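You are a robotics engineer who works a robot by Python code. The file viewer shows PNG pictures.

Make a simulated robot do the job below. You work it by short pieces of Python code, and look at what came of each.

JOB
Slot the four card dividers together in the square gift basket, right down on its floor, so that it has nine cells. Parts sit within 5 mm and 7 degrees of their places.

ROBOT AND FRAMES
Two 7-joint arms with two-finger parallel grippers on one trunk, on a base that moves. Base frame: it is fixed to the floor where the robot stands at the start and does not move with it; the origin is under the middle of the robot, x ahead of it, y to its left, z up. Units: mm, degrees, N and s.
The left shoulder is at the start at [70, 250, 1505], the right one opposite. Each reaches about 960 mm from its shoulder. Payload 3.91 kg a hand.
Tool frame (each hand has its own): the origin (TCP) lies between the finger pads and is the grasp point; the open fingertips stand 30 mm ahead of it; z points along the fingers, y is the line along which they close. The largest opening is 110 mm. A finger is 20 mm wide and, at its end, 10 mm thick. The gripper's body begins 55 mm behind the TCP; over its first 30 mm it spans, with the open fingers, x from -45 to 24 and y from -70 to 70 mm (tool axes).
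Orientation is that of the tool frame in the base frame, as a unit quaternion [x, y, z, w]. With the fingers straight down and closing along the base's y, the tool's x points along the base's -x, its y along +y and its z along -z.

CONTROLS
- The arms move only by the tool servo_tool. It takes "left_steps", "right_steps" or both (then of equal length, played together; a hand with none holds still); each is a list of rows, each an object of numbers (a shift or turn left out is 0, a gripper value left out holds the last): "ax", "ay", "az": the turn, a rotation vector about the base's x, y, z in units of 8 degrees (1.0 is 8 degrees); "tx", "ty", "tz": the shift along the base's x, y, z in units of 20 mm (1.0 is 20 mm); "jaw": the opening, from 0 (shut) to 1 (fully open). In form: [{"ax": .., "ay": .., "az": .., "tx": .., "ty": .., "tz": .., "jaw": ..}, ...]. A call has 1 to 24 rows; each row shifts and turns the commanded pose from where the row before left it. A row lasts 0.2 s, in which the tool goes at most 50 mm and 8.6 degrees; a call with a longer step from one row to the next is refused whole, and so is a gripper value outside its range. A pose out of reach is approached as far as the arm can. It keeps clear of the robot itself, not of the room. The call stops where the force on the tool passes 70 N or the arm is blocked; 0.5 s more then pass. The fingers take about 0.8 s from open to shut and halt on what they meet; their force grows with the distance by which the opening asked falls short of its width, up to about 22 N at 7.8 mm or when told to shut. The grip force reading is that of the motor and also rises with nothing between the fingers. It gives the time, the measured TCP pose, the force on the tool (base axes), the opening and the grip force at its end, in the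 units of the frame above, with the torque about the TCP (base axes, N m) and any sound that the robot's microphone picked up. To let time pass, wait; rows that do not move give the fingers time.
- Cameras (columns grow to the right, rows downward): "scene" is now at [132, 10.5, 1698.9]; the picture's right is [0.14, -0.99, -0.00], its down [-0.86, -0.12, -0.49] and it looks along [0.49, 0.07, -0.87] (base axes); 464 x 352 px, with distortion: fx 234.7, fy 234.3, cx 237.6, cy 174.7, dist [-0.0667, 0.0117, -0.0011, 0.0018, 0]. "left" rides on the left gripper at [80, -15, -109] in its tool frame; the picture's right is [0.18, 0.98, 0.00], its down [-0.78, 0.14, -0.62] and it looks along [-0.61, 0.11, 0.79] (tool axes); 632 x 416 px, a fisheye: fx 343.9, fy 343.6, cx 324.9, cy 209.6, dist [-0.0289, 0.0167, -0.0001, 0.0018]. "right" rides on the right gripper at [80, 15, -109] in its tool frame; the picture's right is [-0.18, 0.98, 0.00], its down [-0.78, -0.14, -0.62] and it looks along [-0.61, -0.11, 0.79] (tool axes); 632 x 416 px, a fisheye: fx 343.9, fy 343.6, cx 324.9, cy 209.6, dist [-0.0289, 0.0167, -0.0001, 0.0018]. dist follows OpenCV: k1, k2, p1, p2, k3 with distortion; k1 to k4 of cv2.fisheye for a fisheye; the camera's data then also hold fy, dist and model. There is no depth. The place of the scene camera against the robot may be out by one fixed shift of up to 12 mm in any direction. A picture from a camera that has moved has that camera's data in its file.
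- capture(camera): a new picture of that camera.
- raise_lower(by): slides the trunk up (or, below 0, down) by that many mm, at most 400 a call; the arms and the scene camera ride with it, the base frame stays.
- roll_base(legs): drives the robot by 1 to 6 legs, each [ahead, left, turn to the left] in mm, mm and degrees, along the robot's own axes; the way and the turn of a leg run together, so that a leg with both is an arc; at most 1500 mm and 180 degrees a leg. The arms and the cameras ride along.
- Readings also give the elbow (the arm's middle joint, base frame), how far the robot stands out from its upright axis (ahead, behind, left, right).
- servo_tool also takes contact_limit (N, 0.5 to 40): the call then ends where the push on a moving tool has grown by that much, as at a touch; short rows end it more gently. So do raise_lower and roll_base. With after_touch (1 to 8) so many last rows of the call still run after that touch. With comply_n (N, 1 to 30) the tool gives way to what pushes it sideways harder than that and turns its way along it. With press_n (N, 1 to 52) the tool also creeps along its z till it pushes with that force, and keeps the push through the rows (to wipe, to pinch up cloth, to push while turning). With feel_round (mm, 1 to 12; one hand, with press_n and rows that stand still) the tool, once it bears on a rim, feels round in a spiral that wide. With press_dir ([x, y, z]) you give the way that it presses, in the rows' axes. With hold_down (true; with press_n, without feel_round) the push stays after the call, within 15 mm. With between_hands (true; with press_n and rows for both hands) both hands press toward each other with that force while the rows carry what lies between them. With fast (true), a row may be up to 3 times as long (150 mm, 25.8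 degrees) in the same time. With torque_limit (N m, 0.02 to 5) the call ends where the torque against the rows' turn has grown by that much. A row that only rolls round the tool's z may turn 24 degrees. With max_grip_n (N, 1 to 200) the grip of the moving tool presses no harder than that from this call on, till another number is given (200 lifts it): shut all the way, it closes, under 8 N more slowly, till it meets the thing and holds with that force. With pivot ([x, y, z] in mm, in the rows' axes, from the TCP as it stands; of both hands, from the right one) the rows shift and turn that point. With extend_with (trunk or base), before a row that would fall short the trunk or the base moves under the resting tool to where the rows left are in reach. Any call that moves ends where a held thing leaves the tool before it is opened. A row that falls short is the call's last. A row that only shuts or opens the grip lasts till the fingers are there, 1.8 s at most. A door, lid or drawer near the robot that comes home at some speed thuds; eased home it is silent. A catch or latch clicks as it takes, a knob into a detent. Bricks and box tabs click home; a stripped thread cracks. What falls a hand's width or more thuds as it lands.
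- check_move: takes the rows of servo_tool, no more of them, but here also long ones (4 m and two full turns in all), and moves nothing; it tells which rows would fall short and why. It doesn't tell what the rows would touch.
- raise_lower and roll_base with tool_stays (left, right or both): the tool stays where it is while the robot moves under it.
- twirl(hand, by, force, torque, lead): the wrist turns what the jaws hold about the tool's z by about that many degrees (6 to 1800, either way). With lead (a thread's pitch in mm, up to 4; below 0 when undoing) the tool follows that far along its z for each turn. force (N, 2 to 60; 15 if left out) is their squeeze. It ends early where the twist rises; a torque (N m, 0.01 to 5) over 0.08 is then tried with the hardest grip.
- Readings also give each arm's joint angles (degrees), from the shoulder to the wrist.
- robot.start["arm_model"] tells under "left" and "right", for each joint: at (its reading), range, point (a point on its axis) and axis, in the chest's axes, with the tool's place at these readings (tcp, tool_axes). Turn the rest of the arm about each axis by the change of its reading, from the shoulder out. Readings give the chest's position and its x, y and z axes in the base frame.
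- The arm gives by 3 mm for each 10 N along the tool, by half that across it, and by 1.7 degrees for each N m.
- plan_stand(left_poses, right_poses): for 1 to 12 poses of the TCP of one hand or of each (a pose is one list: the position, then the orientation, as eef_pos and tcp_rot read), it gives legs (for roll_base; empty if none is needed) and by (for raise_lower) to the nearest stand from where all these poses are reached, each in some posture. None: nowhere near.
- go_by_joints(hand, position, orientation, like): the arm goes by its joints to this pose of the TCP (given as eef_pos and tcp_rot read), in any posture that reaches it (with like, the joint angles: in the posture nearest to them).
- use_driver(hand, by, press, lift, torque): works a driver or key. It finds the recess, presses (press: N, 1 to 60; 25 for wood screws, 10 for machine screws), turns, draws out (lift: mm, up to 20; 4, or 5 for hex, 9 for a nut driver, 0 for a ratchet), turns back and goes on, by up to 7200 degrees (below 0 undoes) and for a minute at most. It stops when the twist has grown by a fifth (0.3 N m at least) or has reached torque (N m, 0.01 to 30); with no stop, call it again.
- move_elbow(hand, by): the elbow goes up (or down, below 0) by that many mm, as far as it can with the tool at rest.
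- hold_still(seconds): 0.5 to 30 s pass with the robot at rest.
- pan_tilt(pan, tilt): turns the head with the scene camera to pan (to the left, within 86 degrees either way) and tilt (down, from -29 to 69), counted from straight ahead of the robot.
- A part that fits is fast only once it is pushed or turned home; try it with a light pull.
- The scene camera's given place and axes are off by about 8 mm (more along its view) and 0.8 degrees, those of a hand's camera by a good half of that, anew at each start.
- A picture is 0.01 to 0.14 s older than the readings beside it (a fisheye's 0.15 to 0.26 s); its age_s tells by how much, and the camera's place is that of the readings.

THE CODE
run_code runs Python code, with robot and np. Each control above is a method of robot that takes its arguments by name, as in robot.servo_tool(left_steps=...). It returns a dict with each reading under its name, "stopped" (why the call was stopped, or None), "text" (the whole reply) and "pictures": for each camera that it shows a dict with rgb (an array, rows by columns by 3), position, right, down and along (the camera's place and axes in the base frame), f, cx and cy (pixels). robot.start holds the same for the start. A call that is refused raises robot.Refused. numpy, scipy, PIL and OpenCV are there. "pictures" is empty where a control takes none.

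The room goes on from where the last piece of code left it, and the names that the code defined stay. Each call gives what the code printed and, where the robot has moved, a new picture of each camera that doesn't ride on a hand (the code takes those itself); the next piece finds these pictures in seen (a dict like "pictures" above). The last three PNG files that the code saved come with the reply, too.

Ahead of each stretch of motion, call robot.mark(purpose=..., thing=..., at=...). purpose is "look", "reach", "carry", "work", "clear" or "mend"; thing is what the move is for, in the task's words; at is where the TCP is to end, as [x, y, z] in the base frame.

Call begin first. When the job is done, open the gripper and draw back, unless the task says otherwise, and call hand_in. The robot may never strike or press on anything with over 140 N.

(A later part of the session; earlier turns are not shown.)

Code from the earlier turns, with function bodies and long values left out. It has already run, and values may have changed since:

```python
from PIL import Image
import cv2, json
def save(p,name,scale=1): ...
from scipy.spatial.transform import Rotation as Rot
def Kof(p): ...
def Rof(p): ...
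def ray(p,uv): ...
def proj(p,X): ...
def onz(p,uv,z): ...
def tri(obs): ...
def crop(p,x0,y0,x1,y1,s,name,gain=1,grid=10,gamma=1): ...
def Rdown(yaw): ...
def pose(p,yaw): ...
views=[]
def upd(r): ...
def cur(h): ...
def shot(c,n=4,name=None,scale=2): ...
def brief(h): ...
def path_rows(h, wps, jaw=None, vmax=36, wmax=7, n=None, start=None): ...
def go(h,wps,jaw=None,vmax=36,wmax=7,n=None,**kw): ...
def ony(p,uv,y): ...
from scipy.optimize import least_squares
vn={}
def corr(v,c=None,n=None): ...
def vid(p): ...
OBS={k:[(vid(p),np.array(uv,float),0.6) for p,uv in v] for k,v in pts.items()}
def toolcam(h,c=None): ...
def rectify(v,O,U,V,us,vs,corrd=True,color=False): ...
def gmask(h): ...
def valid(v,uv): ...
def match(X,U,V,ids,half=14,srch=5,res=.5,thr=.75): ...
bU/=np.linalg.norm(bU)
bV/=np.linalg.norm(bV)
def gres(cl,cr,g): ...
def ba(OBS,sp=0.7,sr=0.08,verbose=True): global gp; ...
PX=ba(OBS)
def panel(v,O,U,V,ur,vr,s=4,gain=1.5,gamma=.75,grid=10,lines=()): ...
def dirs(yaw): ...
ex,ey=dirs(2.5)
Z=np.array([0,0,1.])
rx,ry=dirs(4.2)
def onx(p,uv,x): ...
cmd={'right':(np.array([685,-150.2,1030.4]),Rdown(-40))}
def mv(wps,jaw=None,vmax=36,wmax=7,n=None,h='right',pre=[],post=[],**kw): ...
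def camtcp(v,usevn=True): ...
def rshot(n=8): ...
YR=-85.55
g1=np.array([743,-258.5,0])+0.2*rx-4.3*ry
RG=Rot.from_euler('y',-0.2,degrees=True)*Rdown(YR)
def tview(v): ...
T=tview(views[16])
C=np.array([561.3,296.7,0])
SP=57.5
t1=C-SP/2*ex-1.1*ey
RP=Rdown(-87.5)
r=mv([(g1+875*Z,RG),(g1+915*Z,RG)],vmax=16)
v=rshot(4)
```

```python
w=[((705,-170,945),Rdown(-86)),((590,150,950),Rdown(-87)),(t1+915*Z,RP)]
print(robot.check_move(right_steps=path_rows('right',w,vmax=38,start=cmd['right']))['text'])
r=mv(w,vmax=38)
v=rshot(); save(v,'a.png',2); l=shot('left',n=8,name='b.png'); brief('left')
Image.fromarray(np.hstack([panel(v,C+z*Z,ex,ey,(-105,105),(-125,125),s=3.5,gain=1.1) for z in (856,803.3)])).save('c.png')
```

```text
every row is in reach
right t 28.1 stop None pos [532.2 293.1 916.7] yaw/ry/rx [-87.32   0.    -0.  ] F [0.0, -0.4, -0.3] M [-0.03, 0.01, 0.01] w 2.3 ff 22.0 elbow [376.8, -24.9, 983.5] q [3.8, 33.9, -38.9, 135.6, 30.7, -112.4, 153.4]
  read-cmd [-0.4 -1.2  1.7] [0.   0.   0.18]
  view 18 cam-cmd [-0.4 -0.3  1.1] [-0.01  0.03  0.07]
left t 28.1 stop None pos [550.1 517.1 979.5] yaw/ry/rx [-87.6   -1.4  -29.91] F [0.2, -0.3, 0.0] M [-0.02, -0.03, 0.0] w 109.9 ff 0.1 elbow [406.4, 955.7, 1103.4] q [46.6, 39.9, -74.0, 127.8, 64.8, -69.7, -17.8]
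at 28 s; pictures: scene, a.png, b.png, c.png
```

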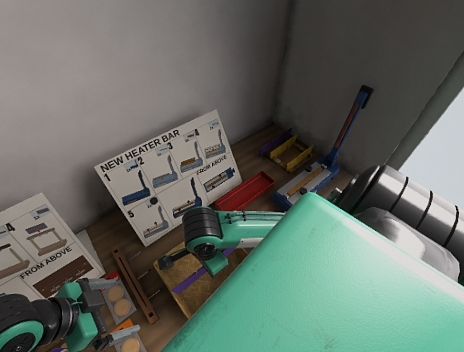

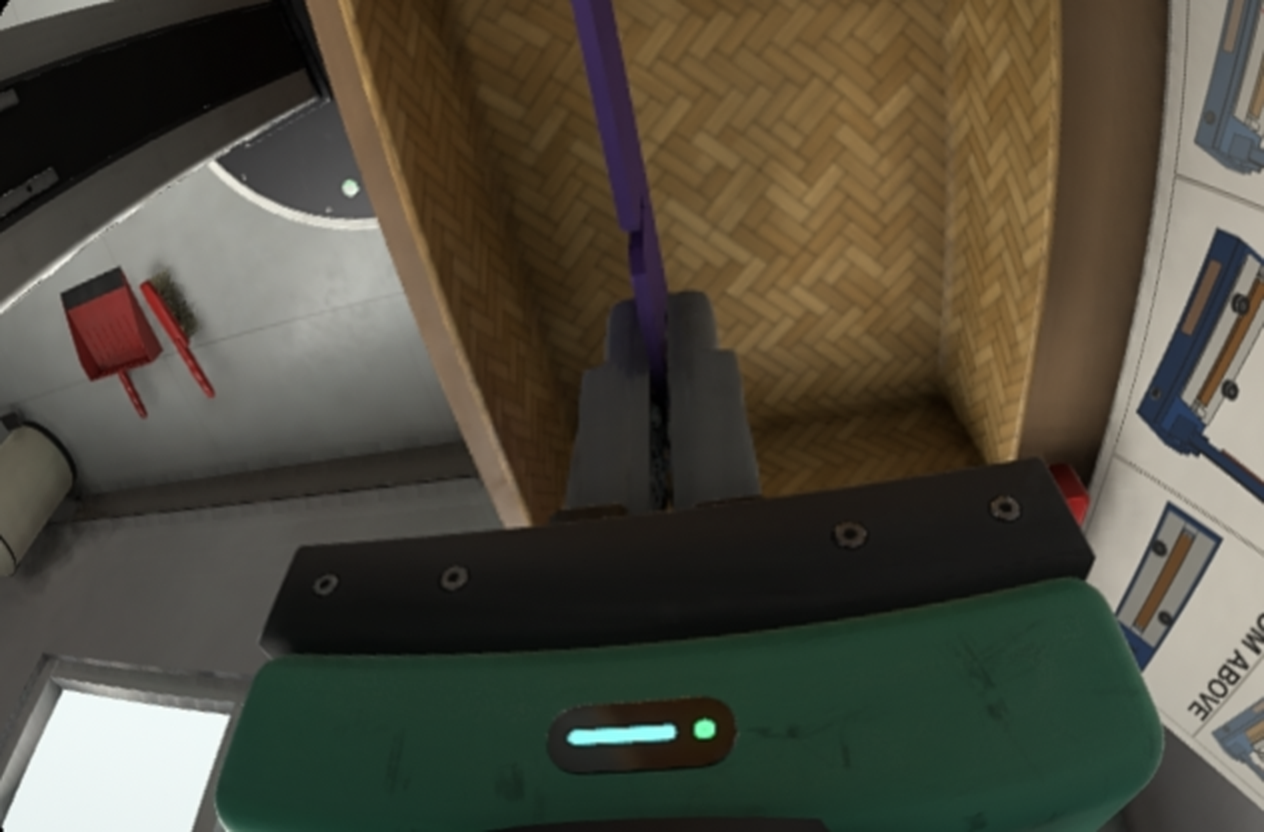

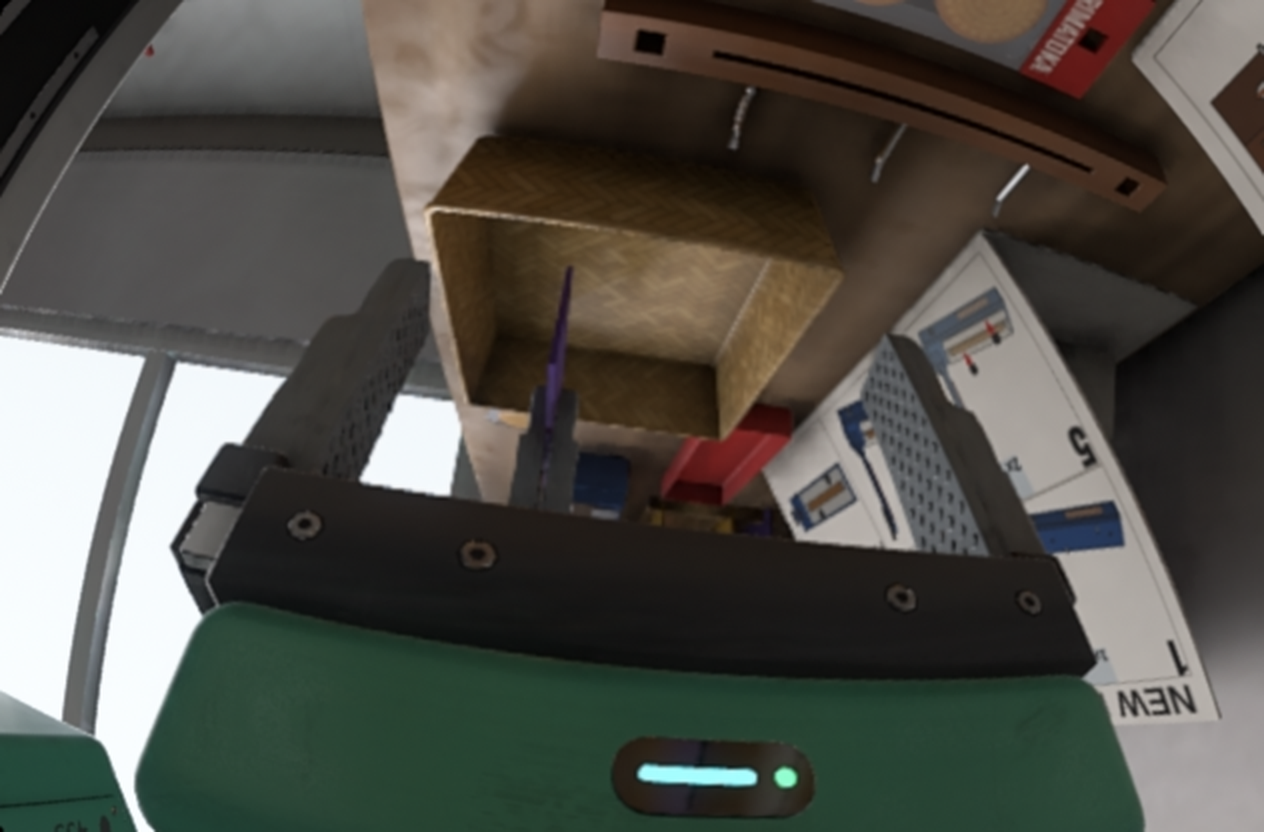

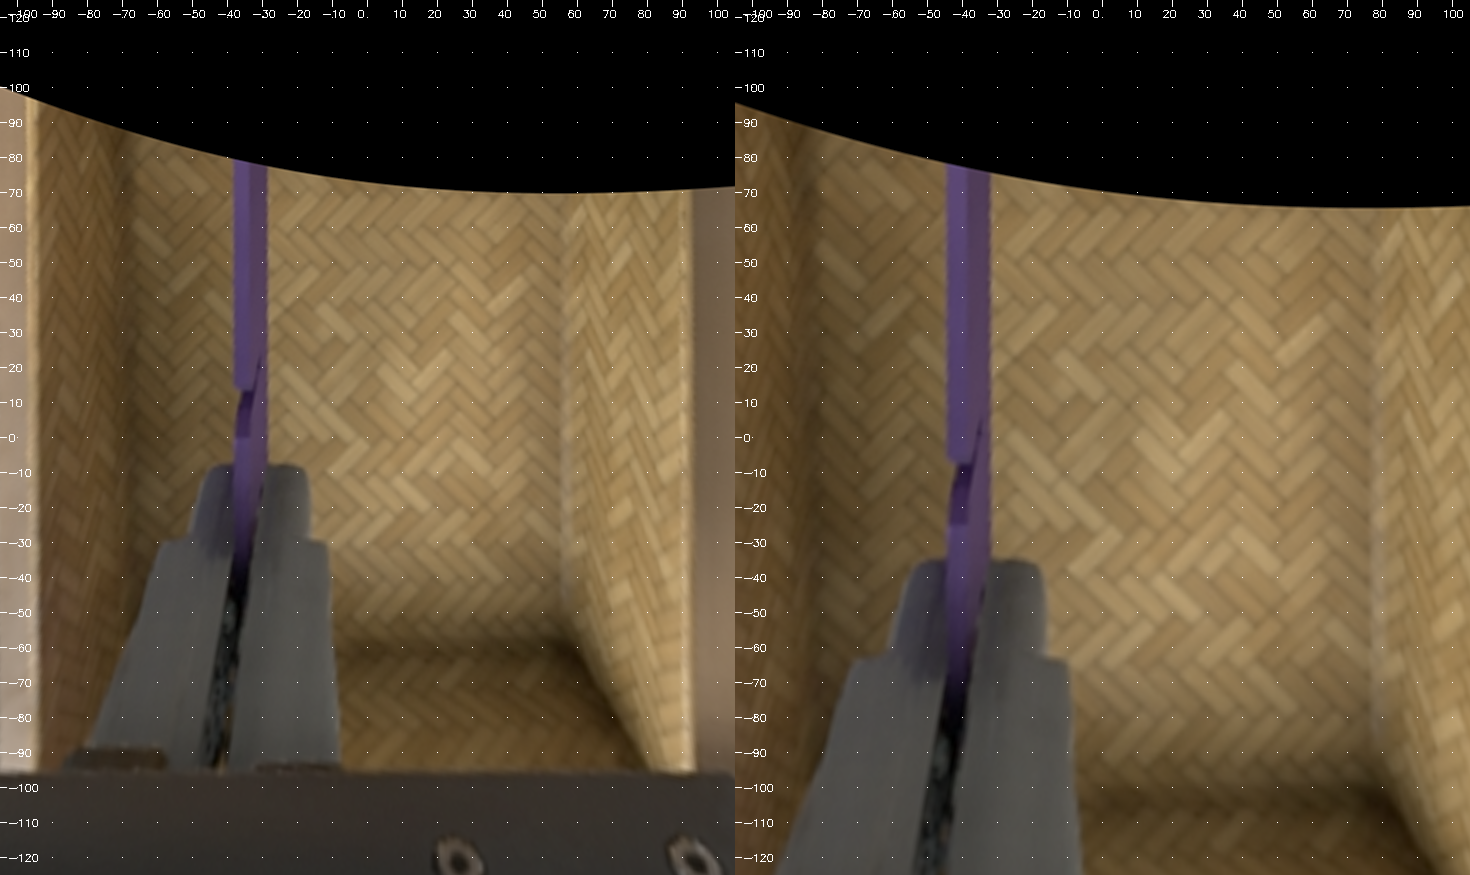

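```python
def vmask(v):
    if 'mask' in v: return v['mask']
    h=v['cam']; t=toolcam(h); m=np.ones((416,632),np.uint8); w=v['width']/2
    def box(x0,x1,y0,y1,z0,z1,cam=t,Tf=None):
        G=np.array([[x,y,z] for x in np.linspace(x0,x1,5) for y in np.linspace(y0,y1,3) for z in np.linspace(z0,z1,3)])
        if Tf is not None: G=Tf(G)
        cv2.fillConvexPoly(m,cv2.convexHull(proj(cam,G).round().astype(np.int32)),0)
    for s in (1,-1):
        box(-11,11,s*(w-1),s*(w+11),0,31); box(-11,11,s*(w-1),s*(w+16),-60,8)
    cv2.fillPoly(m,[np.array([(100,416),(125,268),(535,220),(600,416)] if h=='right' else [(50,416),(90,222),(540,272),(600,416)])],0)
    if w<3: box(-110,110,-2.5,2.5,-5,49)
    for b in v.get('boxes',[]): box(*b,cam=corr(v),Tf=lambda G:C+G[:,:1]*ex+G[:,1:2]*ey+G[:,2:]*Z)
    m[:2]=0; m[:,:2]=0; m[:,-2:]=0; v['mask']=m; return m
def valid(v,uv): return cv2.remap(vmask(v),uv[...,0],uv[...,1],cv2.INTER_NEAREST).all()
def floor_obs(ids,zf=803.3):
    for k in [k for k in OBS if k[0]=='f']: del OBS[k]
    for x in range(-64,70,16):
        for y in range(-84,90,18):
            o=match(C+x*ex+y*ey+zf*Z,ex,ey,ids,half=11,srch=4,thr=.7)
            if o: OBS[f'f{x}_{y}']=o
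floor_obs([18,6,1,5,12])
for u in range(25,410,24):
    for w in range(25,290,24):
        o=match(PX['board bl']+u*bU+w*bV,bU,bV,[6,1,18,5,12,13],thr=.85)
        if o: OBS[f'b{u}_{w}']=o
PX=ba(OBS,sp=1.0)
F=np.array([PX[k] for k in PX if k[0]=='f' and len(OBS[k])>2]); print(len(F),np.linalg.lstsq(np.c_[F[:,:2]-C[:2],np.ones(len(F))],F[:,2],rcond=None)[0])
def inb(p): d=np.array(p)-C; return np.array([d@ex,d@ey,d@Z]).T.round(2)
print(inb(camtcp(views[18])[0]),inb(cmd['right'][0]),toolcam('right')['position'])
print('dustpan',onz(corr(views[18]),[(55,162),(85,160)],0).round(0))
rows=[np.hstack([panel(views[i],C+z*Z,ex,ey,(-105,105),(-125,125),s=2.4,gain=1.1,lines=[ln]) for i in (18,6,5)]) for z,ln in ((857,[(-95,-115),(95,-115),(95,115),(-95,115),(-95,-115)]),(803.3,[(-83,-103),(83,-103),(83,103),(-83,103),(-83,-103)]))]
Image.fromarray(np.vstack(rows)).save('a.png')
```

```text
cal L [-1.21  0.27 -2.11 -0.04 -0.13  0.06] sd [0.24 0.47 0.88 0.1  0.07 0.05]
cal R [-3.75  1.41 -9.17  0.04  0.02 -0.36] sd [0.2  0.5  0.9  0.12 0.08 0.05]
gp [  9.36  29.94  22.09 -62.85  25.17  45.91  55.37] [-0.8  0.   0.1  0.1  0.9 -0.2  0.3  0.5 -0.7  0.2  0.3 -0.1  0.5  0.4 -0.5 -0.5  0.4  0.7  0.3 -1.3  0.3 -0.5 -0.1  1.4 -0.3 -0.1  0.3 -0.4  0.2  0.3 -0.5 -0.  -0.1
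  1.2]
1 left 81 [-0.09  0.55 -0.95 -0.02 -0.02 -0.04] med 0.07
2 right 1 [ 0.43  0.01  0.41  0.   -0.03 -0.  ] med 0.27
3 left 12 [ 0.23 -0.07 -0.3   0.   -0.01 -0.01] med 0.33
5 left 88 [-0.3  -0.42 -0.71  0.03 -0.03  0.04] med 0.07
6 right 53 [-0.81 -1.37  1.52  0.03  0.02 -0.04] med 0.09
12 left 61 [ 0.28  1.17 -0.8   0.04  0.03  0.03] med 0.06
13 right 15 [-0.66 -0.02  0.02 -0.02  0.03  0.06] med 0.17
18 right 45 [ 0.91  0.15  0.8   0.01  0.03 -0.01] med 0.06
41 [ -0.00407582   0.00478174 802.70335395]
[-28.31  -1.22 916.92] [-28.75  -1.1  915.  ] [  85.13086375   12.12218168 -117.09259247]
dustpan [[-710.   -8.    0.]
 [-520.  -37.    0.]]
at 28 s; pictures: a.png
```

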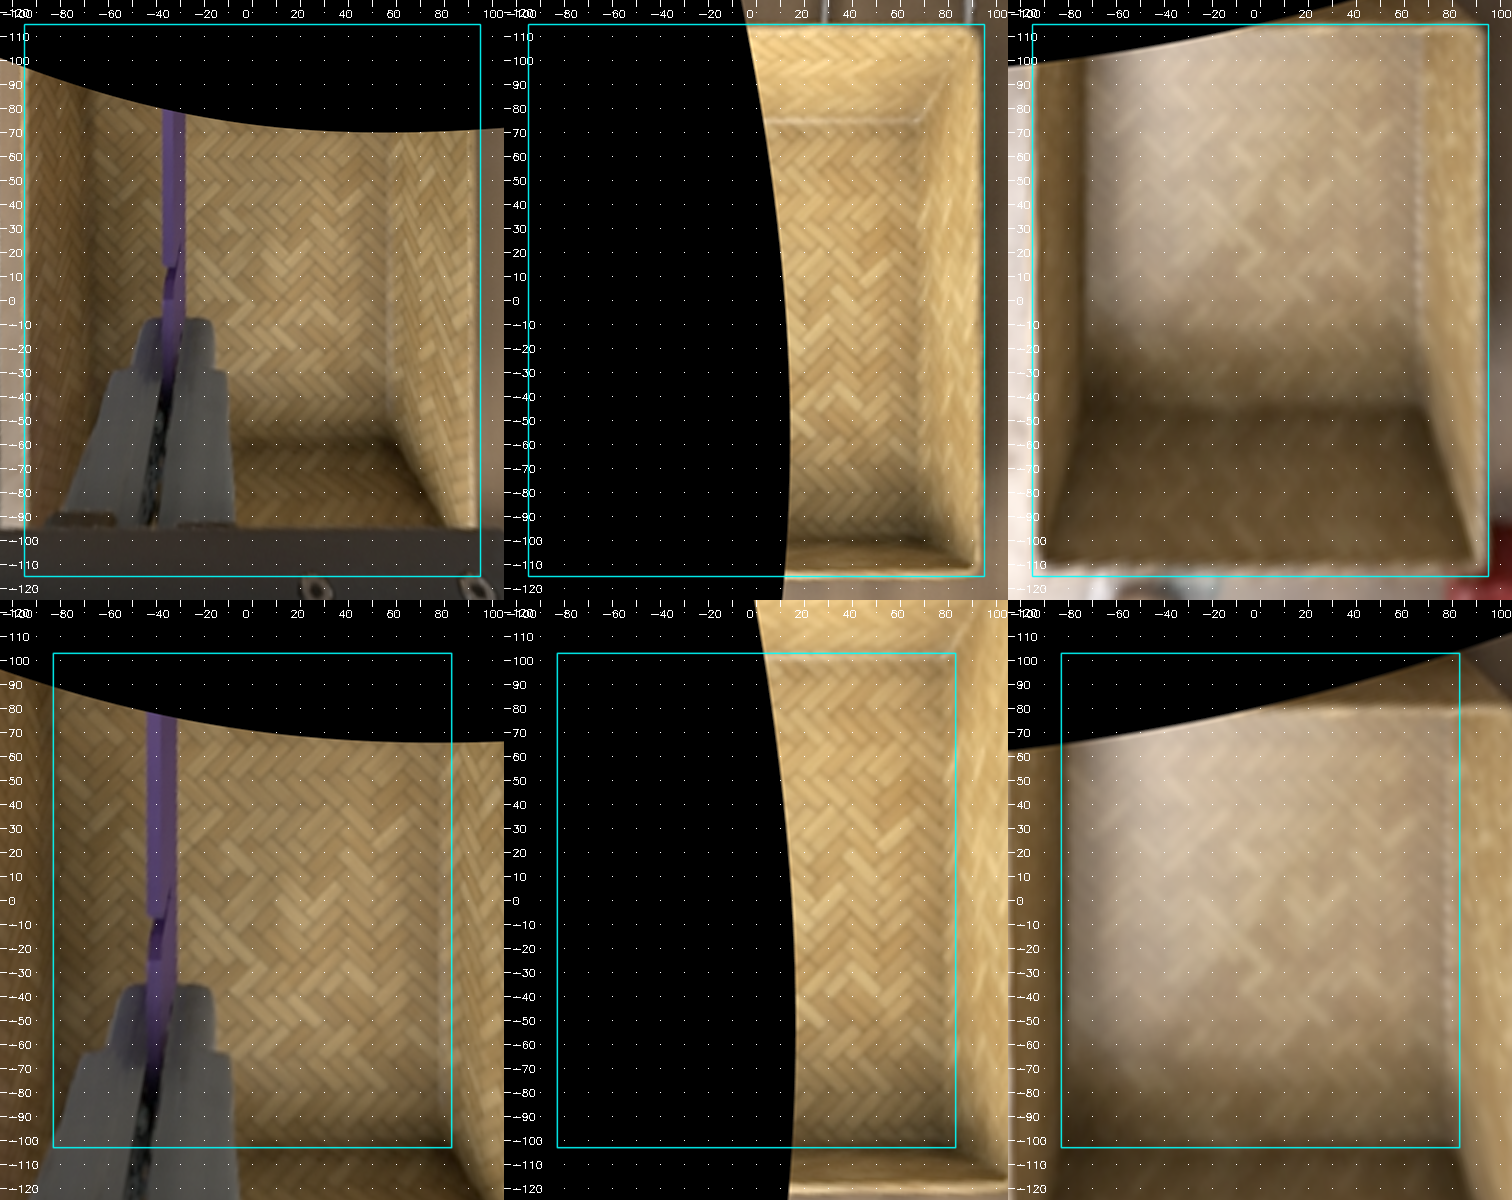

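```python
import matplotlib
matplotlib.use('Agg')
import matplotlib.pyplot as plt
fig,ax=plt.subplots(2,2,figsize=(14,9))
for a,(U,V,c,vr,ids) in zip(ax.ravel(),[(ex,ey,-94,[(-80,-30),(10,60)],(18,5,12)),(ex,ey,93,[(-80,-30),(10,60)],(18,6,5)),(ey,ex,-114,[(20,80)],(6,1,5,12)),(ey,ex,113,[(20,80)],(6,1,5,12))]):
    for i in ids:
        for q in vr:
            us=np.arange(c-9,c+9,.1); im,_=rectify(views[i],C+857*Z,U,V,us,np.arange(*q,.5)); a.plot(us,im.mean(0),label=f'{i} {q}')
    a.legend(); a.grid()
plt.tight_layout(); plt.savefig('a.png'); plt.close()
```

```text
Traceback (most recent call last):
  File "code24", line 2, in <module>
    import matplotlib
ModuleNotFoundError: No module named 'matplotlib'
at 28 s; pictures: none, as the robot has not moved
```

```python
from scipy.signal import find_peaks
from scipy.ndimage import gaussian_filter1d
def edges(v,O,U,V,ur,vr,k=3,fn=None):
    us=np.arange(*ur,.05); im,_=rectify(v,O,U,V,us,np.arange(*vr,.5),color=True); im=im.mean(2) if fn is None else fn(im)
    g=gaussian_filter1d(im.mean(0),5,order=1)/.05; pk,_=find_peaks(abs(g)); pk=sorted(pk[np.argsort(-abs(g[pk]))[:k]])
    return [(round(float(us[i]),2),int(g[i])) for i in pk]
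for (U,V,c,vr,ids) in [(ex,ey,-94,[(-80,-30),(20,70)],(18,5,12)),(ex,ey,93,[(-80,-30),(10,60)],(18,6,5,12)),(ey,ex,-114,[(20,80)],(6,1,5,12)),(ey,ex,113,[(20,80)],(6,1,5,12))]:
    for i in ids:
        for q in vr: print(c,i,q,edges(views[i],C+857*Z,U,V,(c-8,c+8),q,2))
```

```text
-94 18 (-80, -30) [(-96.25, 8), (-93.4, -38)]
-94 18 (20, 70) [(-96.6, 19), (-93.35, -29)]
-94 5 (-80, -30) [(-93.85, -41), (-92.5, -36)]
-94 5 (20, 70) [(-95.95, -13), (-93.5, -34)]
-94 12 (-80, -30) [(-97.1, 4), (-93.2, -36)]
-94 12 (20, 70) [(-100.25, 28), (-93.85, -49)]
93 18 (-80, -30) [(90.0, 14), (92.35, -24)]
93 18 (10, 60) [(89.7, 9), (93.25, -21)]
93 6 (-80, -30) [(93.1, -27), (94.05, -32)]
93 6 (10, 60) [(87.4, 4), (93.85, -37)]
93 5 (-80, -30) [(89.0, 6), (93.35, -14)]
93 5 (10, 60) [(88.6, 4), (93.4, -26)]
93 12 (-80, -30) [(89.15, 5), (93.85, -26)]
93 12 (10, 60) [(89.1, 4), (92.7, -23)]
-114 6 (20, 80) [(-116.15, 32), (-112.75, -30)]
-114 1 (20, 80) [(-116.55, 22), (-112.9, -23)]
-114 5 (20, 80) [(-116.5, 1), (-110.5, -9)]
-114 12 (20, 80) [(-115.65, 1), (-106.85, -3)]
113 6 (20, 80) [(110.5, 5), (114.55, -38)]
113 1 (20, 80) [(110.2, 3), (114.55, -26)]
113 5 (20, 80) [(111.3, 7), (114.8, -24)]
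113 12 (20, 80) [(110.65, 1), (114.55, -22)]
at 28 s; pictures: none, as the robot has not moved
```

```python
C0=C.copy(); C=C0-1.55*ex-0.85*ey; ZF=802.7
FP={k:PX[k] for k in PX if k[0]=='f'}
def localize(v,refs=(18,6),sp=1.5,sr=.1,free=False):
    # pose of a view against the basket's floor weave
    for rep in range(2):
        X=[];UV=[]
        for x in range(-70,71,10):
            for y in range(-88,90,11):
                P=C+x*ex+y*ey+ZF*Z
                for rf in refs:
                    o=match(P,ex,ey,[rf,v['id']],half=8,srch=4 if rep==0 else 2,thr=.8)
                    if o: X.append(P); UV.append(o[1][1]); break
        X=np.array(X);UV=np.array(UV)
        if len(X)<5: print('few',len(X)); return
        f=lambda n: np.r_[((proj(corr(v,None,n),X)-UV)/.5).ravel(),n/np.array([sp]*3+[sr]*3)]
        s=least_squares(f,vn.get(v['id'],np.zeros(6)),loss='soft_l1'); vn[v['id']]=s.x
    p,R=camtcp(v); e=(R*Rot.from_quat([0,1,0,0]).inv()).as_euler('zyx',degrees=True)
    print('  loc',v['id'],len(X),s.x.round(2),'rms',(np.median(abs(s.fun[:-6]))*.5).round(2),'TCP in basket',inb(p),'yaw/ry/rx',e.round(2),'cmd',inb(v['cmd'][0]) if 'cmd' in v else '')
    return inb(p),e
t1=cmd['right'][0]*[1,1,0]-1.85*ex-.7*ey; RP=Rdown(-87.6)
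r=mv([(t1+885*Z,RP),(t1+854*Z,RP)],vmax=16)
v=rshot(); localize(v); save(v,'a.png',2); l=shot('left',n=8); crop(l,200,55,440,260,5,'b.png',gain=1.3,gamma=.75)
```

```text
right t 29.7 stop None pos [529.4 293.4 856.3] yaw/ry/rx [-87.32   0.    -0.  ] F [0.5, 0.0, -0.4] M [0.0, 0.01, 0.02] w 2.3 ff 22.0 elbow [361.6, -33.1, 985.7] q [0.5, 35.3, -42.2, 129.0, 26.3, -102.4, 151.6]
  read-cmd [-1.4 -0.2  2.3] [0.   0.   0.28]
  view 20 cam-cmd [-0.8  0.9  0.2] [ 0.06 -0.04  0.23]
  loc 20 97 [-0.06 -0.89  1.54 -0.03 -0.   -0.01] rms 0.08 TCP in basket [-29.97  -0.91 855.79] yaw/ry/rx [-87.38  -0.04   0.03] cmd [-29.05  -0.95 854.  ]
at 30 s; pictures: scene, a.png, b.png
```

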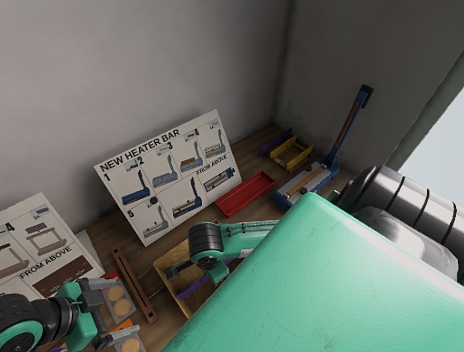

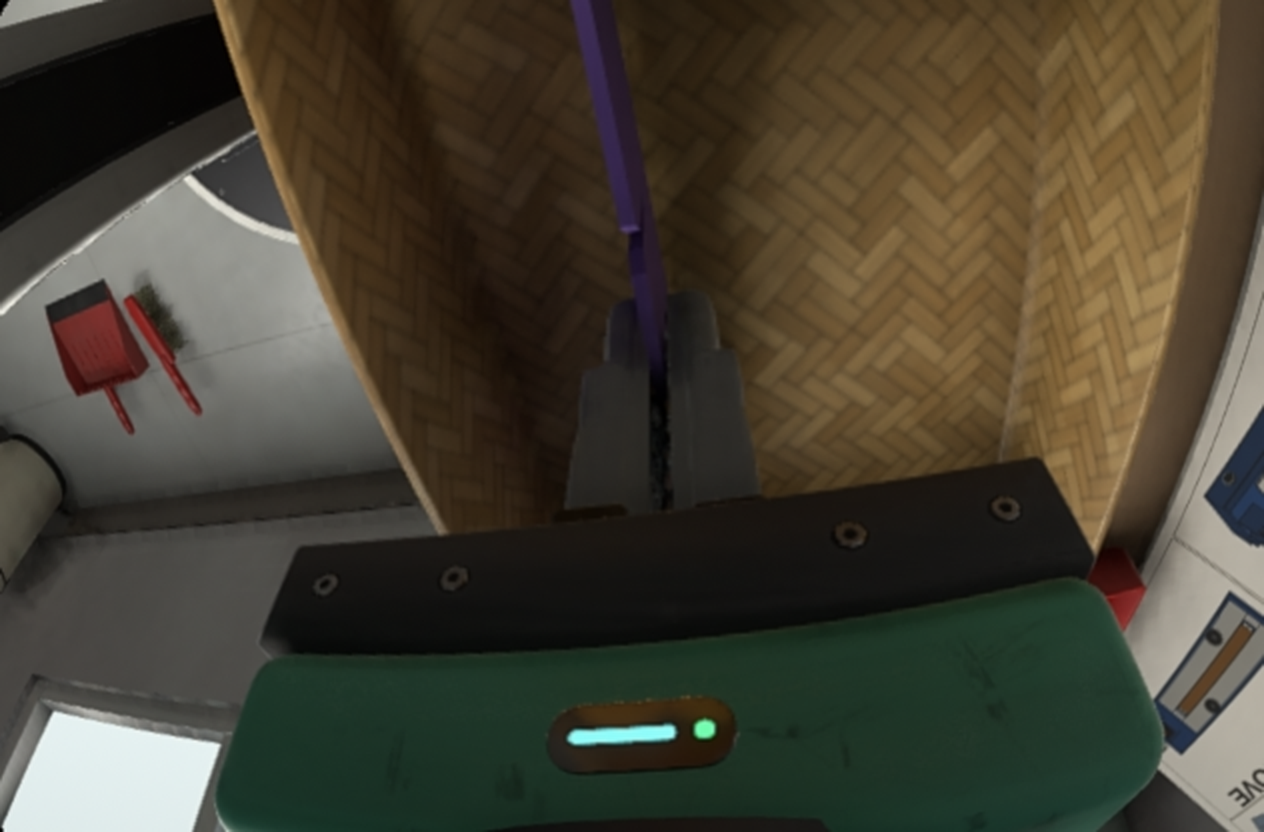

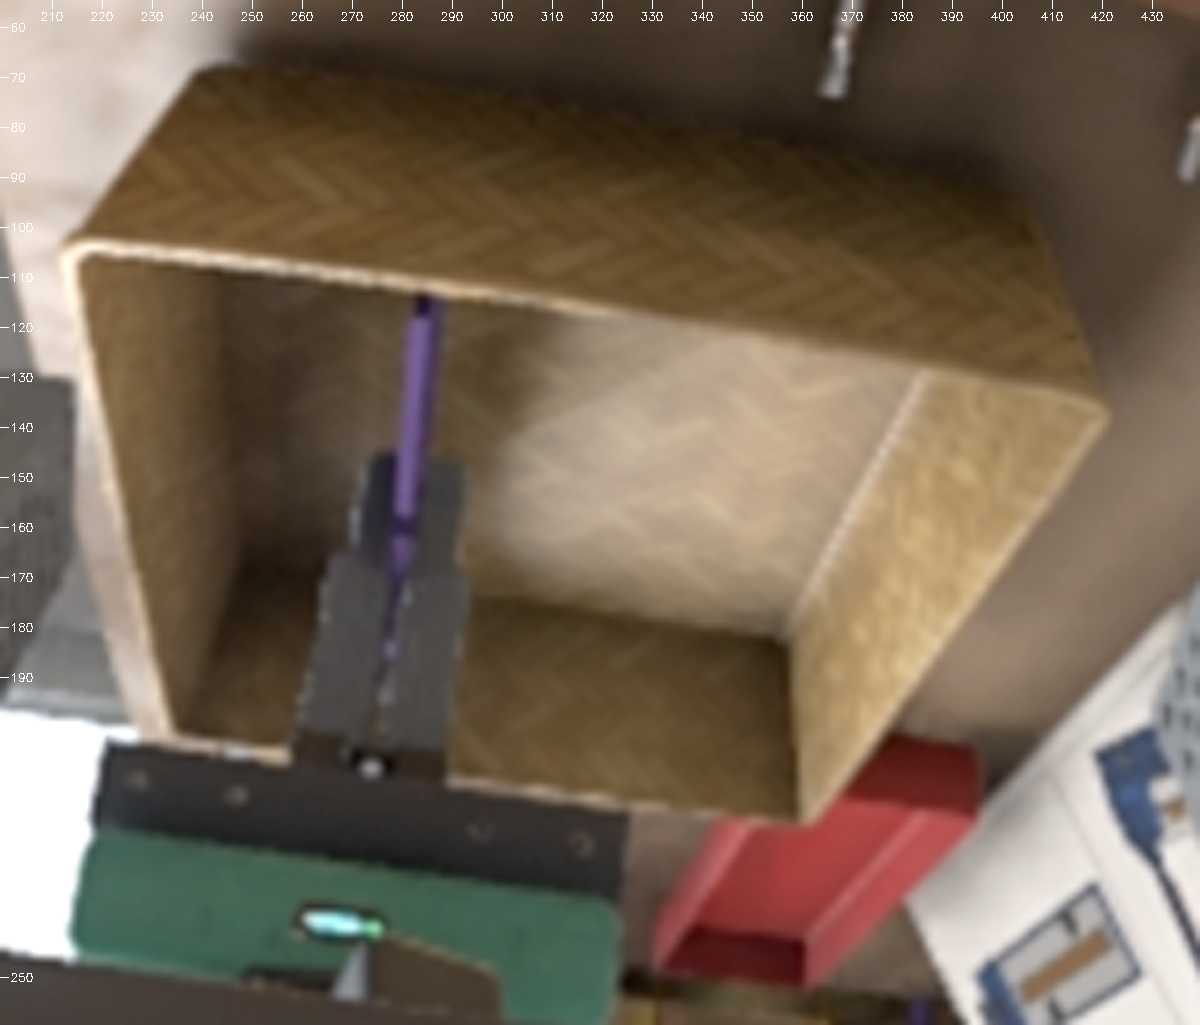

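```python
t1=t1+1.2*ex
r=mv([(t1+850.5*Z,RP),(t1+845*Z,RP)],n=9,contact_limit=2.0)
v=rshot(); localize(v); crop(v,200,0,460,260,4,'a.png',gain=1.7,gamma=.75,grid=20)
```

```text
right t 31.5 stop stopped in row 6 (right hand): the force on the tool changed by as much as was asked; the commanded pose now lies on the row's line, as far along as the tool got pos [532.  293.  851.2] yaw/ry/rx [-87.32   0.    -0.  ] F [-0.5, 0.5, 0.2] M [-0.03, 0.03, 0.0] w 2.3 ff 21.7 elbow [360.1, -32.5, 983.5] q [0.4, 35.1, -42.3, 128.1, 26.0, -101.7, 151.3]
STOPPED clock: 31.5
left_eef_pos: [550.1, 517.1, 979.5]
left_tcp_rot: [0.666, 0.699, -0.178, 0.187]
left_contact_force: [0.6, 0.1, 0.2]
left_moment: [-0.01, -0.01, 0.03]
left_gripper_width: 109.9
left_finger_force: 0.1
left_joint angles: [46.7, 39.8, -73.9, 127.9, 64.9, -69.8, -17.7]
left_elbow: [405.1, 954.1, 1103.2]
right_eef_pos: [532.0, 293.0, 851.2]
right_tcp_rot: [0.69, 0.723, 0.0, 0.0]
right_contact_force: [-0.5, 0.5, 0.2]
right_moment: [-0.03, 0.03, 0.0]
right_gripper_width: 2.3
right_finger_force: 21.7
right_joint angles: [0.4, 35.1, -42.3, 128.1, 26.0, -101.7, 151.3]
right_elbow: [360.1, -32.5, 983.5]
right joints allow a turn about the tool's z of: [70.0, -360.0]
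trunk travel left (down, up): [-753.0, 187.0]
robot x, y, heading: [188.1, 413.6, 10.4]
stands out: [448.0, 290.0, 568.0, 553.0]
chest position: [194.2, 414.4, 1318.4]
chest axes: [[0.984, 0.178, -0.0024], [-0.178, 0.984, 0.0001], [0.0024, 0.0003, 1.0]]
head pan, tilt: [-48.0, 50.1]
stopped in row 6 (right hand): the force on the tool changed by as much as was asked; the commanded pose now lies on the row's line, as far along as the tool got
  read-cmd [ 1.2 -0.6 -2.8] [0.   0.   0.28]
  view 22 cam-cmd [ 0.5  1.6 -6.2] [ 0.02 -0.08  0.1 ]
  loc 22 86 [ 0.23 -0.89  2.4  -0.02  0.04  0.09] rms 0.08 TCP in basket [-28.28  -0.34 850.19] yaw/ry/rx [-87.41  -0.05  -0.  ] cmd [-29.05  -0.95 854.  ]
at 31 s; pictures: scene, a.png
```

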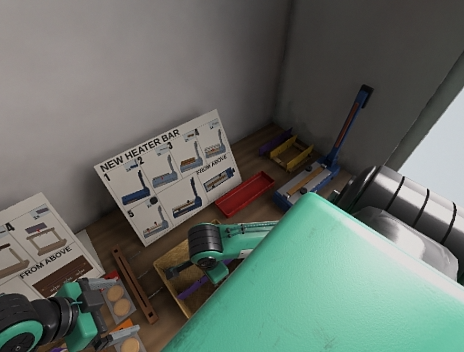

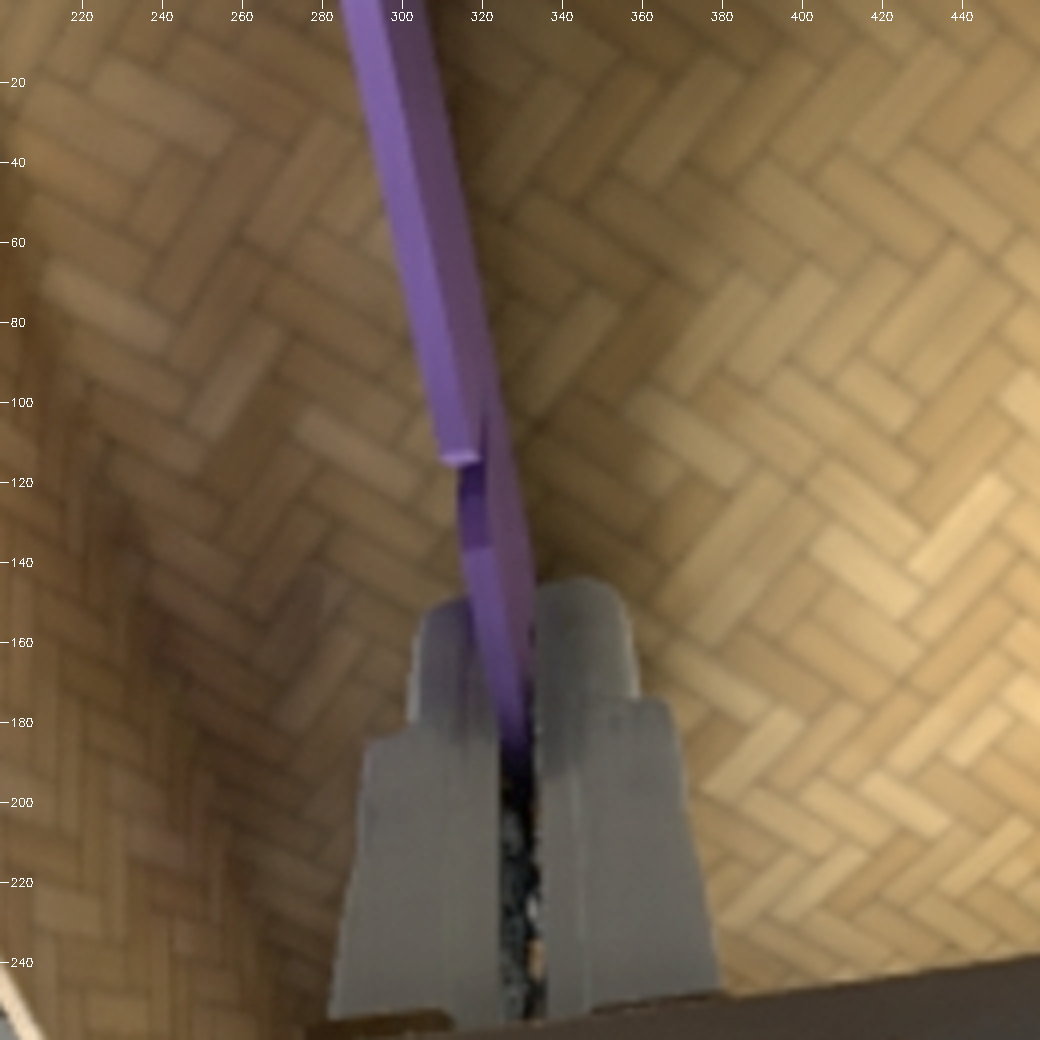

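```python
cmd['right']=(t1+848.4*Z,RP)
robot.mark(purpose='clear',thing='card divider',at=(t1+910*Z).tolist())
r=upd(robot.servo_tool(right_steps=[{'jaw':.14}])); brief('right')
v=rshot(); localize(v); crop(v,200,0,460,260,4,'a.png',gain=1.7,gamma=.75,grid=20)
```

```text
right t 32.0 stop None pos [532.3 293.1 851.2] yaw/ry/rx [-87.32   0.    -0.  ] F [-0.3, 0.0, -0.3] M [0.03, 0.0, 0.01] w 15.2 ff 0.0 elbow [361.7, -30.1, 984.0] q [0.4, 35.2, -42.2, 128.2, 26.1, -101.7, 151.2]
  view 23 cam-cmd [-1.2  1.5  1.3] [0.02 0.   0.25]
  loc 23 77 [ 1.1  -1.58  0.91 -0.01  0.02 -0.05] rms 0.08 TCP in basket [-28.06  -1.02 850.6 ] yaw/ry/rx [-87.4    0.02   0.01] cmd [-27.85  -0.95 848.4 ]
at 32 s; pictures: scene, a.png
```

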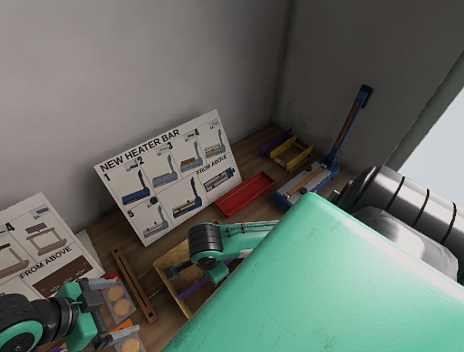

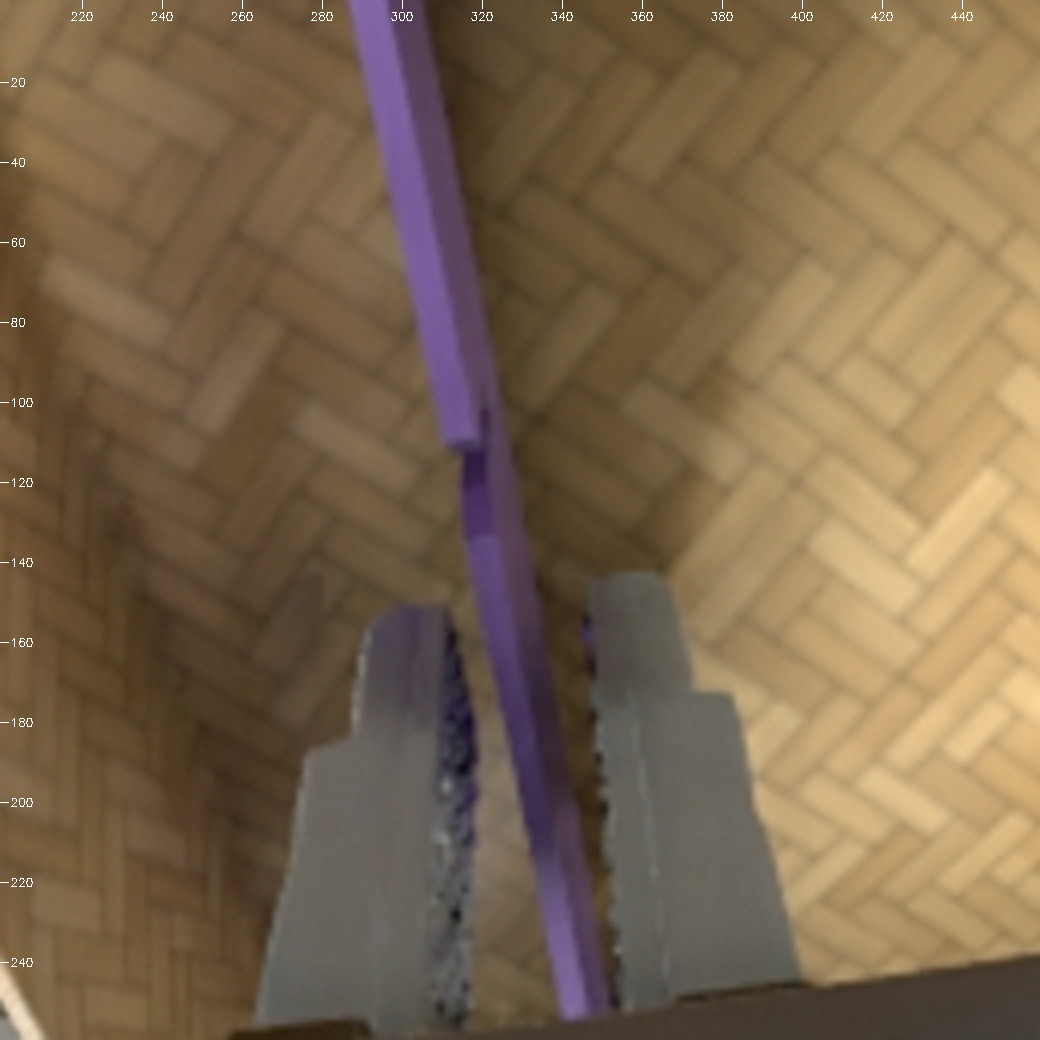

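```python
r=mv([(t1+875*Z,RP),(t1+902*Z,RP)],jaw=.2,vmax=18)
v=rshot(); localize(v); save(v,'a.png',2)
g2=g1+91.7*rx+1.1*ry; RG=Rdown(-85.6)
robot.mark(purpose='reach',thing='card divider',at=(g2+850*Z).tolist())
w=[((575,200,945),Rdown(-87)),((700,-160,950),Rdown(-86)),(g2+900*Z,RG)]
ck=robot.check_move(right_steps=path_rows('right',w,vmax=40,start=cmd['right']))['text']; print(ck)
if ck.startswith('every'):
    r=mv(w,vmax=40)
    v=rshot(); T=tview(v)
    Image.fromarray(panel(v,g2+852*Z,rx,ry,(-150,30),(-100,100),s=5,gain=2.5)).save('b.png')
    print('tcp in rack frame',[(camtcp(v)[0]-g2)@a for a in (rx,ry,Z)])
```

```text
right t 33.7 stop None pos [531.2 294.9 906.2] yaw/ry/rx [-87.41   0.08   0.08] F [0.3, 0.8, 0.0] M [-0.01, -0.01, -0.02] w 22.5 ff 0.1 elbow [374.6, -24.8, 979.5] q [3.0, 34.0, -39.5, 134.5, 29.8, -110.8, 153.0]
  read-cmd [-0.8  1.3  4.2] [0.08 0.08 0.19]
  view 24 cam-cmd [-1.1  1.9  2.1] [0.1  0.01 0.19]
  loc 24 103 [ 0.78 -1.8  -0.27 -0.02  0.01  0.02] rms 0.07 TCP in basket [-28.15  -0.89 903.82] yaw/ry/rx [-87.39   0.02   0.09] cmd [-27.85  -0.95 902.  ]
every row is in reach
right t 38.7 stop None pos [ 834.7 -256.4  904.5] yaw/ry/rx [-85.38  -0.08  -0.08] F [-0.4, -0.3, 0.4] M [-0.01, 0.01, -0.01] w 22.5 ff 0.1 elbow [484.6, -130.3, 1146.6] q [30.2, 58.9, -17.3, 48.4, 59.4, -83.9, 68.6]
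  read-cmd [-0.2 -1.4  4.5] [-0.08 -0.08  0.22]
  view 25 cam-cmd [0.3 1.  1.4] [ 0.02 -0.05  0.07]
tcp in rack frame [np.float64(0.35481155728916064), np.float64(0.9532083652583097), np.float64(901.3619331110307)]
at 39 s; pictures: scene, a.png, b.png
```

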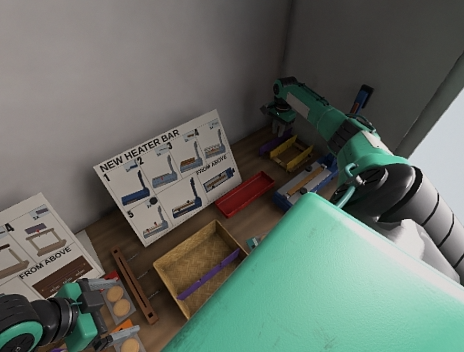

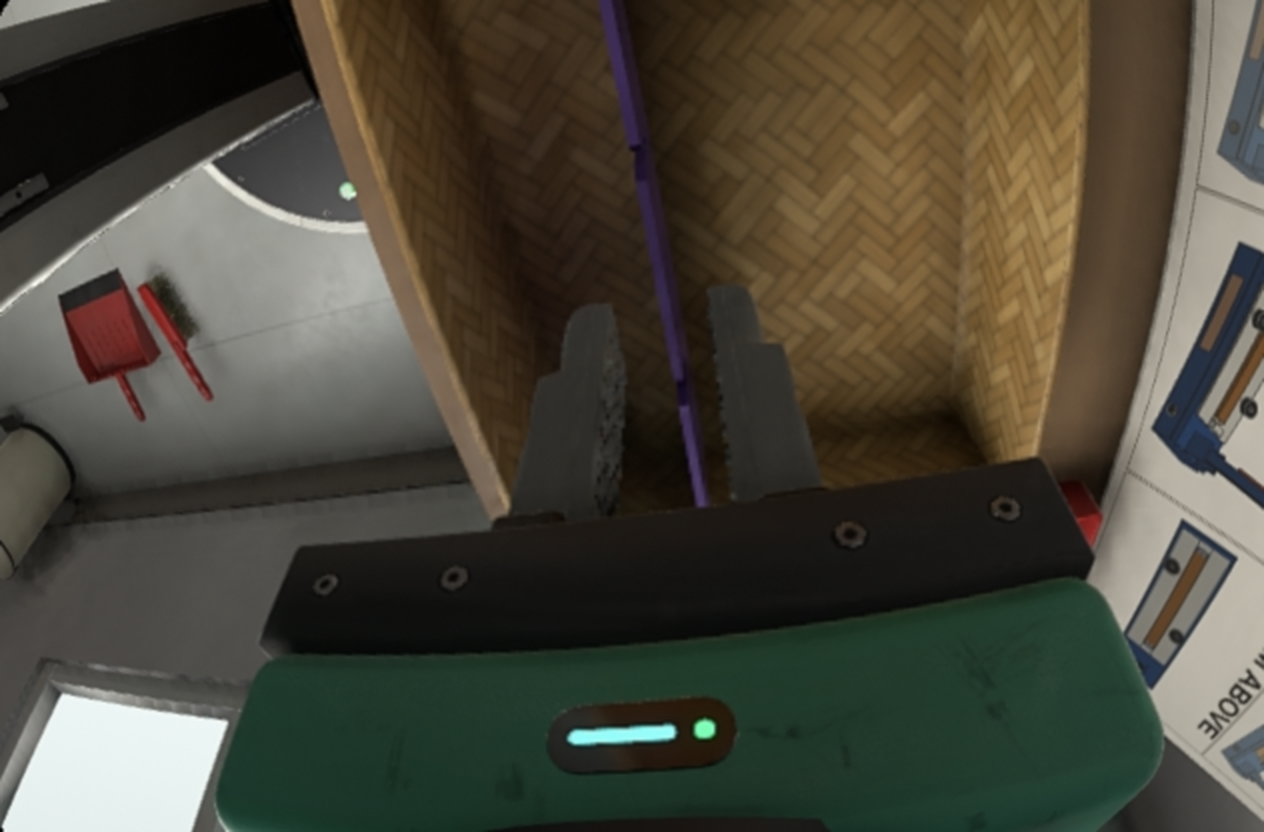

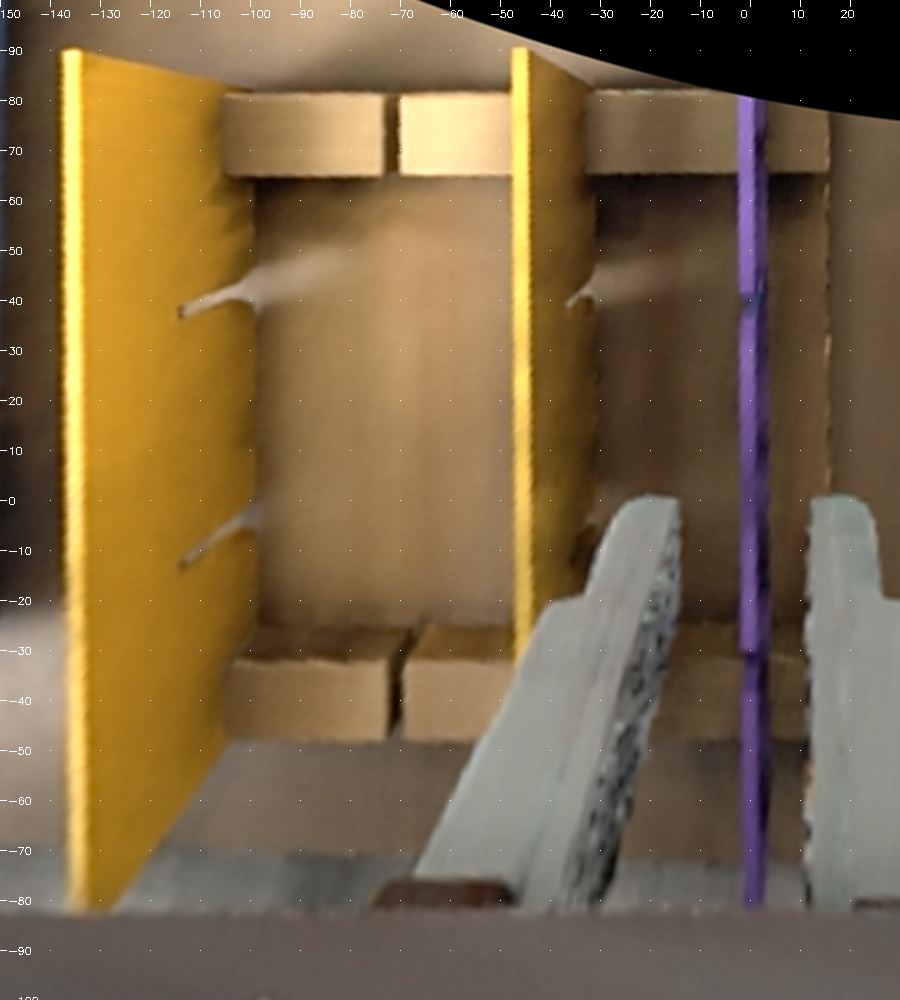

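```python
rx2,ry2=dirs(4.5)
a=panel(views[25],g2-133.6*rx+802*Z,ry2,Z,(-100,100),(-8,60),s=6,gain=2.5)
b=panel(views[24],C+852.7*Z,ey,-ex,(-100,100),(10,50),s=6,gain=3)
Image.fromarray(np.vstack([a,b])).save('a.png')
pur=lambda im: im[...,2]-im[...,1]
for q in [(45,75),(-25,25),(-80,-45)]: print(q,edges(views[24],C+852.7*Z,ex,ey,(-38,-18),q,2,pur))
g2=g2-0.1*rx-0.4*ry; RG=Rdown(-85.65)
r=mv([(g2+875*Z,RG),(g2+847.5*Z,RG)],jaw=.16,vmax=16)
if r['stopped'] is None:
    v=rshot(); print('top edges in tool',edges(tview(v),[0,0,-3.5],[0,1,0],[1,0,0],(-7,7),(45,75),2,pur) if False else '')
    r=upd(robot.servo_tool(right_steps=[{'jaw':0}])); brief('right')
    v2=rshot()
    Image.fromarray(np.hstack([crop(q,200,0,460,260,3,'b.png',gain=2,gamma=.75,grid=20) for q in (v,v2)])).save('b.png')
```

```text
(45, 75) [(-30.1, 33), (-27.05, -16)]
(-25, 25) [(-30.05, 23), (-24.3, -13)]
(-80, -45) [(-30.2, 21), (-26.7, -14)]
right t 40.4 stop None pos [ 834.9 -255.4  850.5] yaw/ry/rx [-85.38   0.08   0.08] F [1.3, 0.2, -0.8] M [0.0, 0.0, 0.01] w 17.4 ff 0.1 elbow [502.0, -110.8, 1128.5] q [32.1, 54.5, -18.5, 39.7, 57.1, -78.5, 64.5]
  read-cmd [ 0.1 -0.   3. ] [0.08 0.08 0.27]
  view 26 cam-cmd [-0.1  2.4  1.9] [0.11 0.07 0.12]
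top edges in tool 
right t 40.9 stop None pos [ 834.6 -255.2  850.7] yaw/ry/rx [-85.54   0.08   0.08] F [0.3, -0.4, -0.2] M [-0.01, 0.0, 0.02] w 2.3 ff 22.1 elbow [502.0, -110.8, 1128.5] q [32.1, 54.5, -18.5, 39.7, 57.1, -78.6, 64.5]
  view 27 cam-cmd [-0.4  2.5  2. ] [0.14 0.16 0.14]
at 41 s; pictures: scene, a.png, b.png
```

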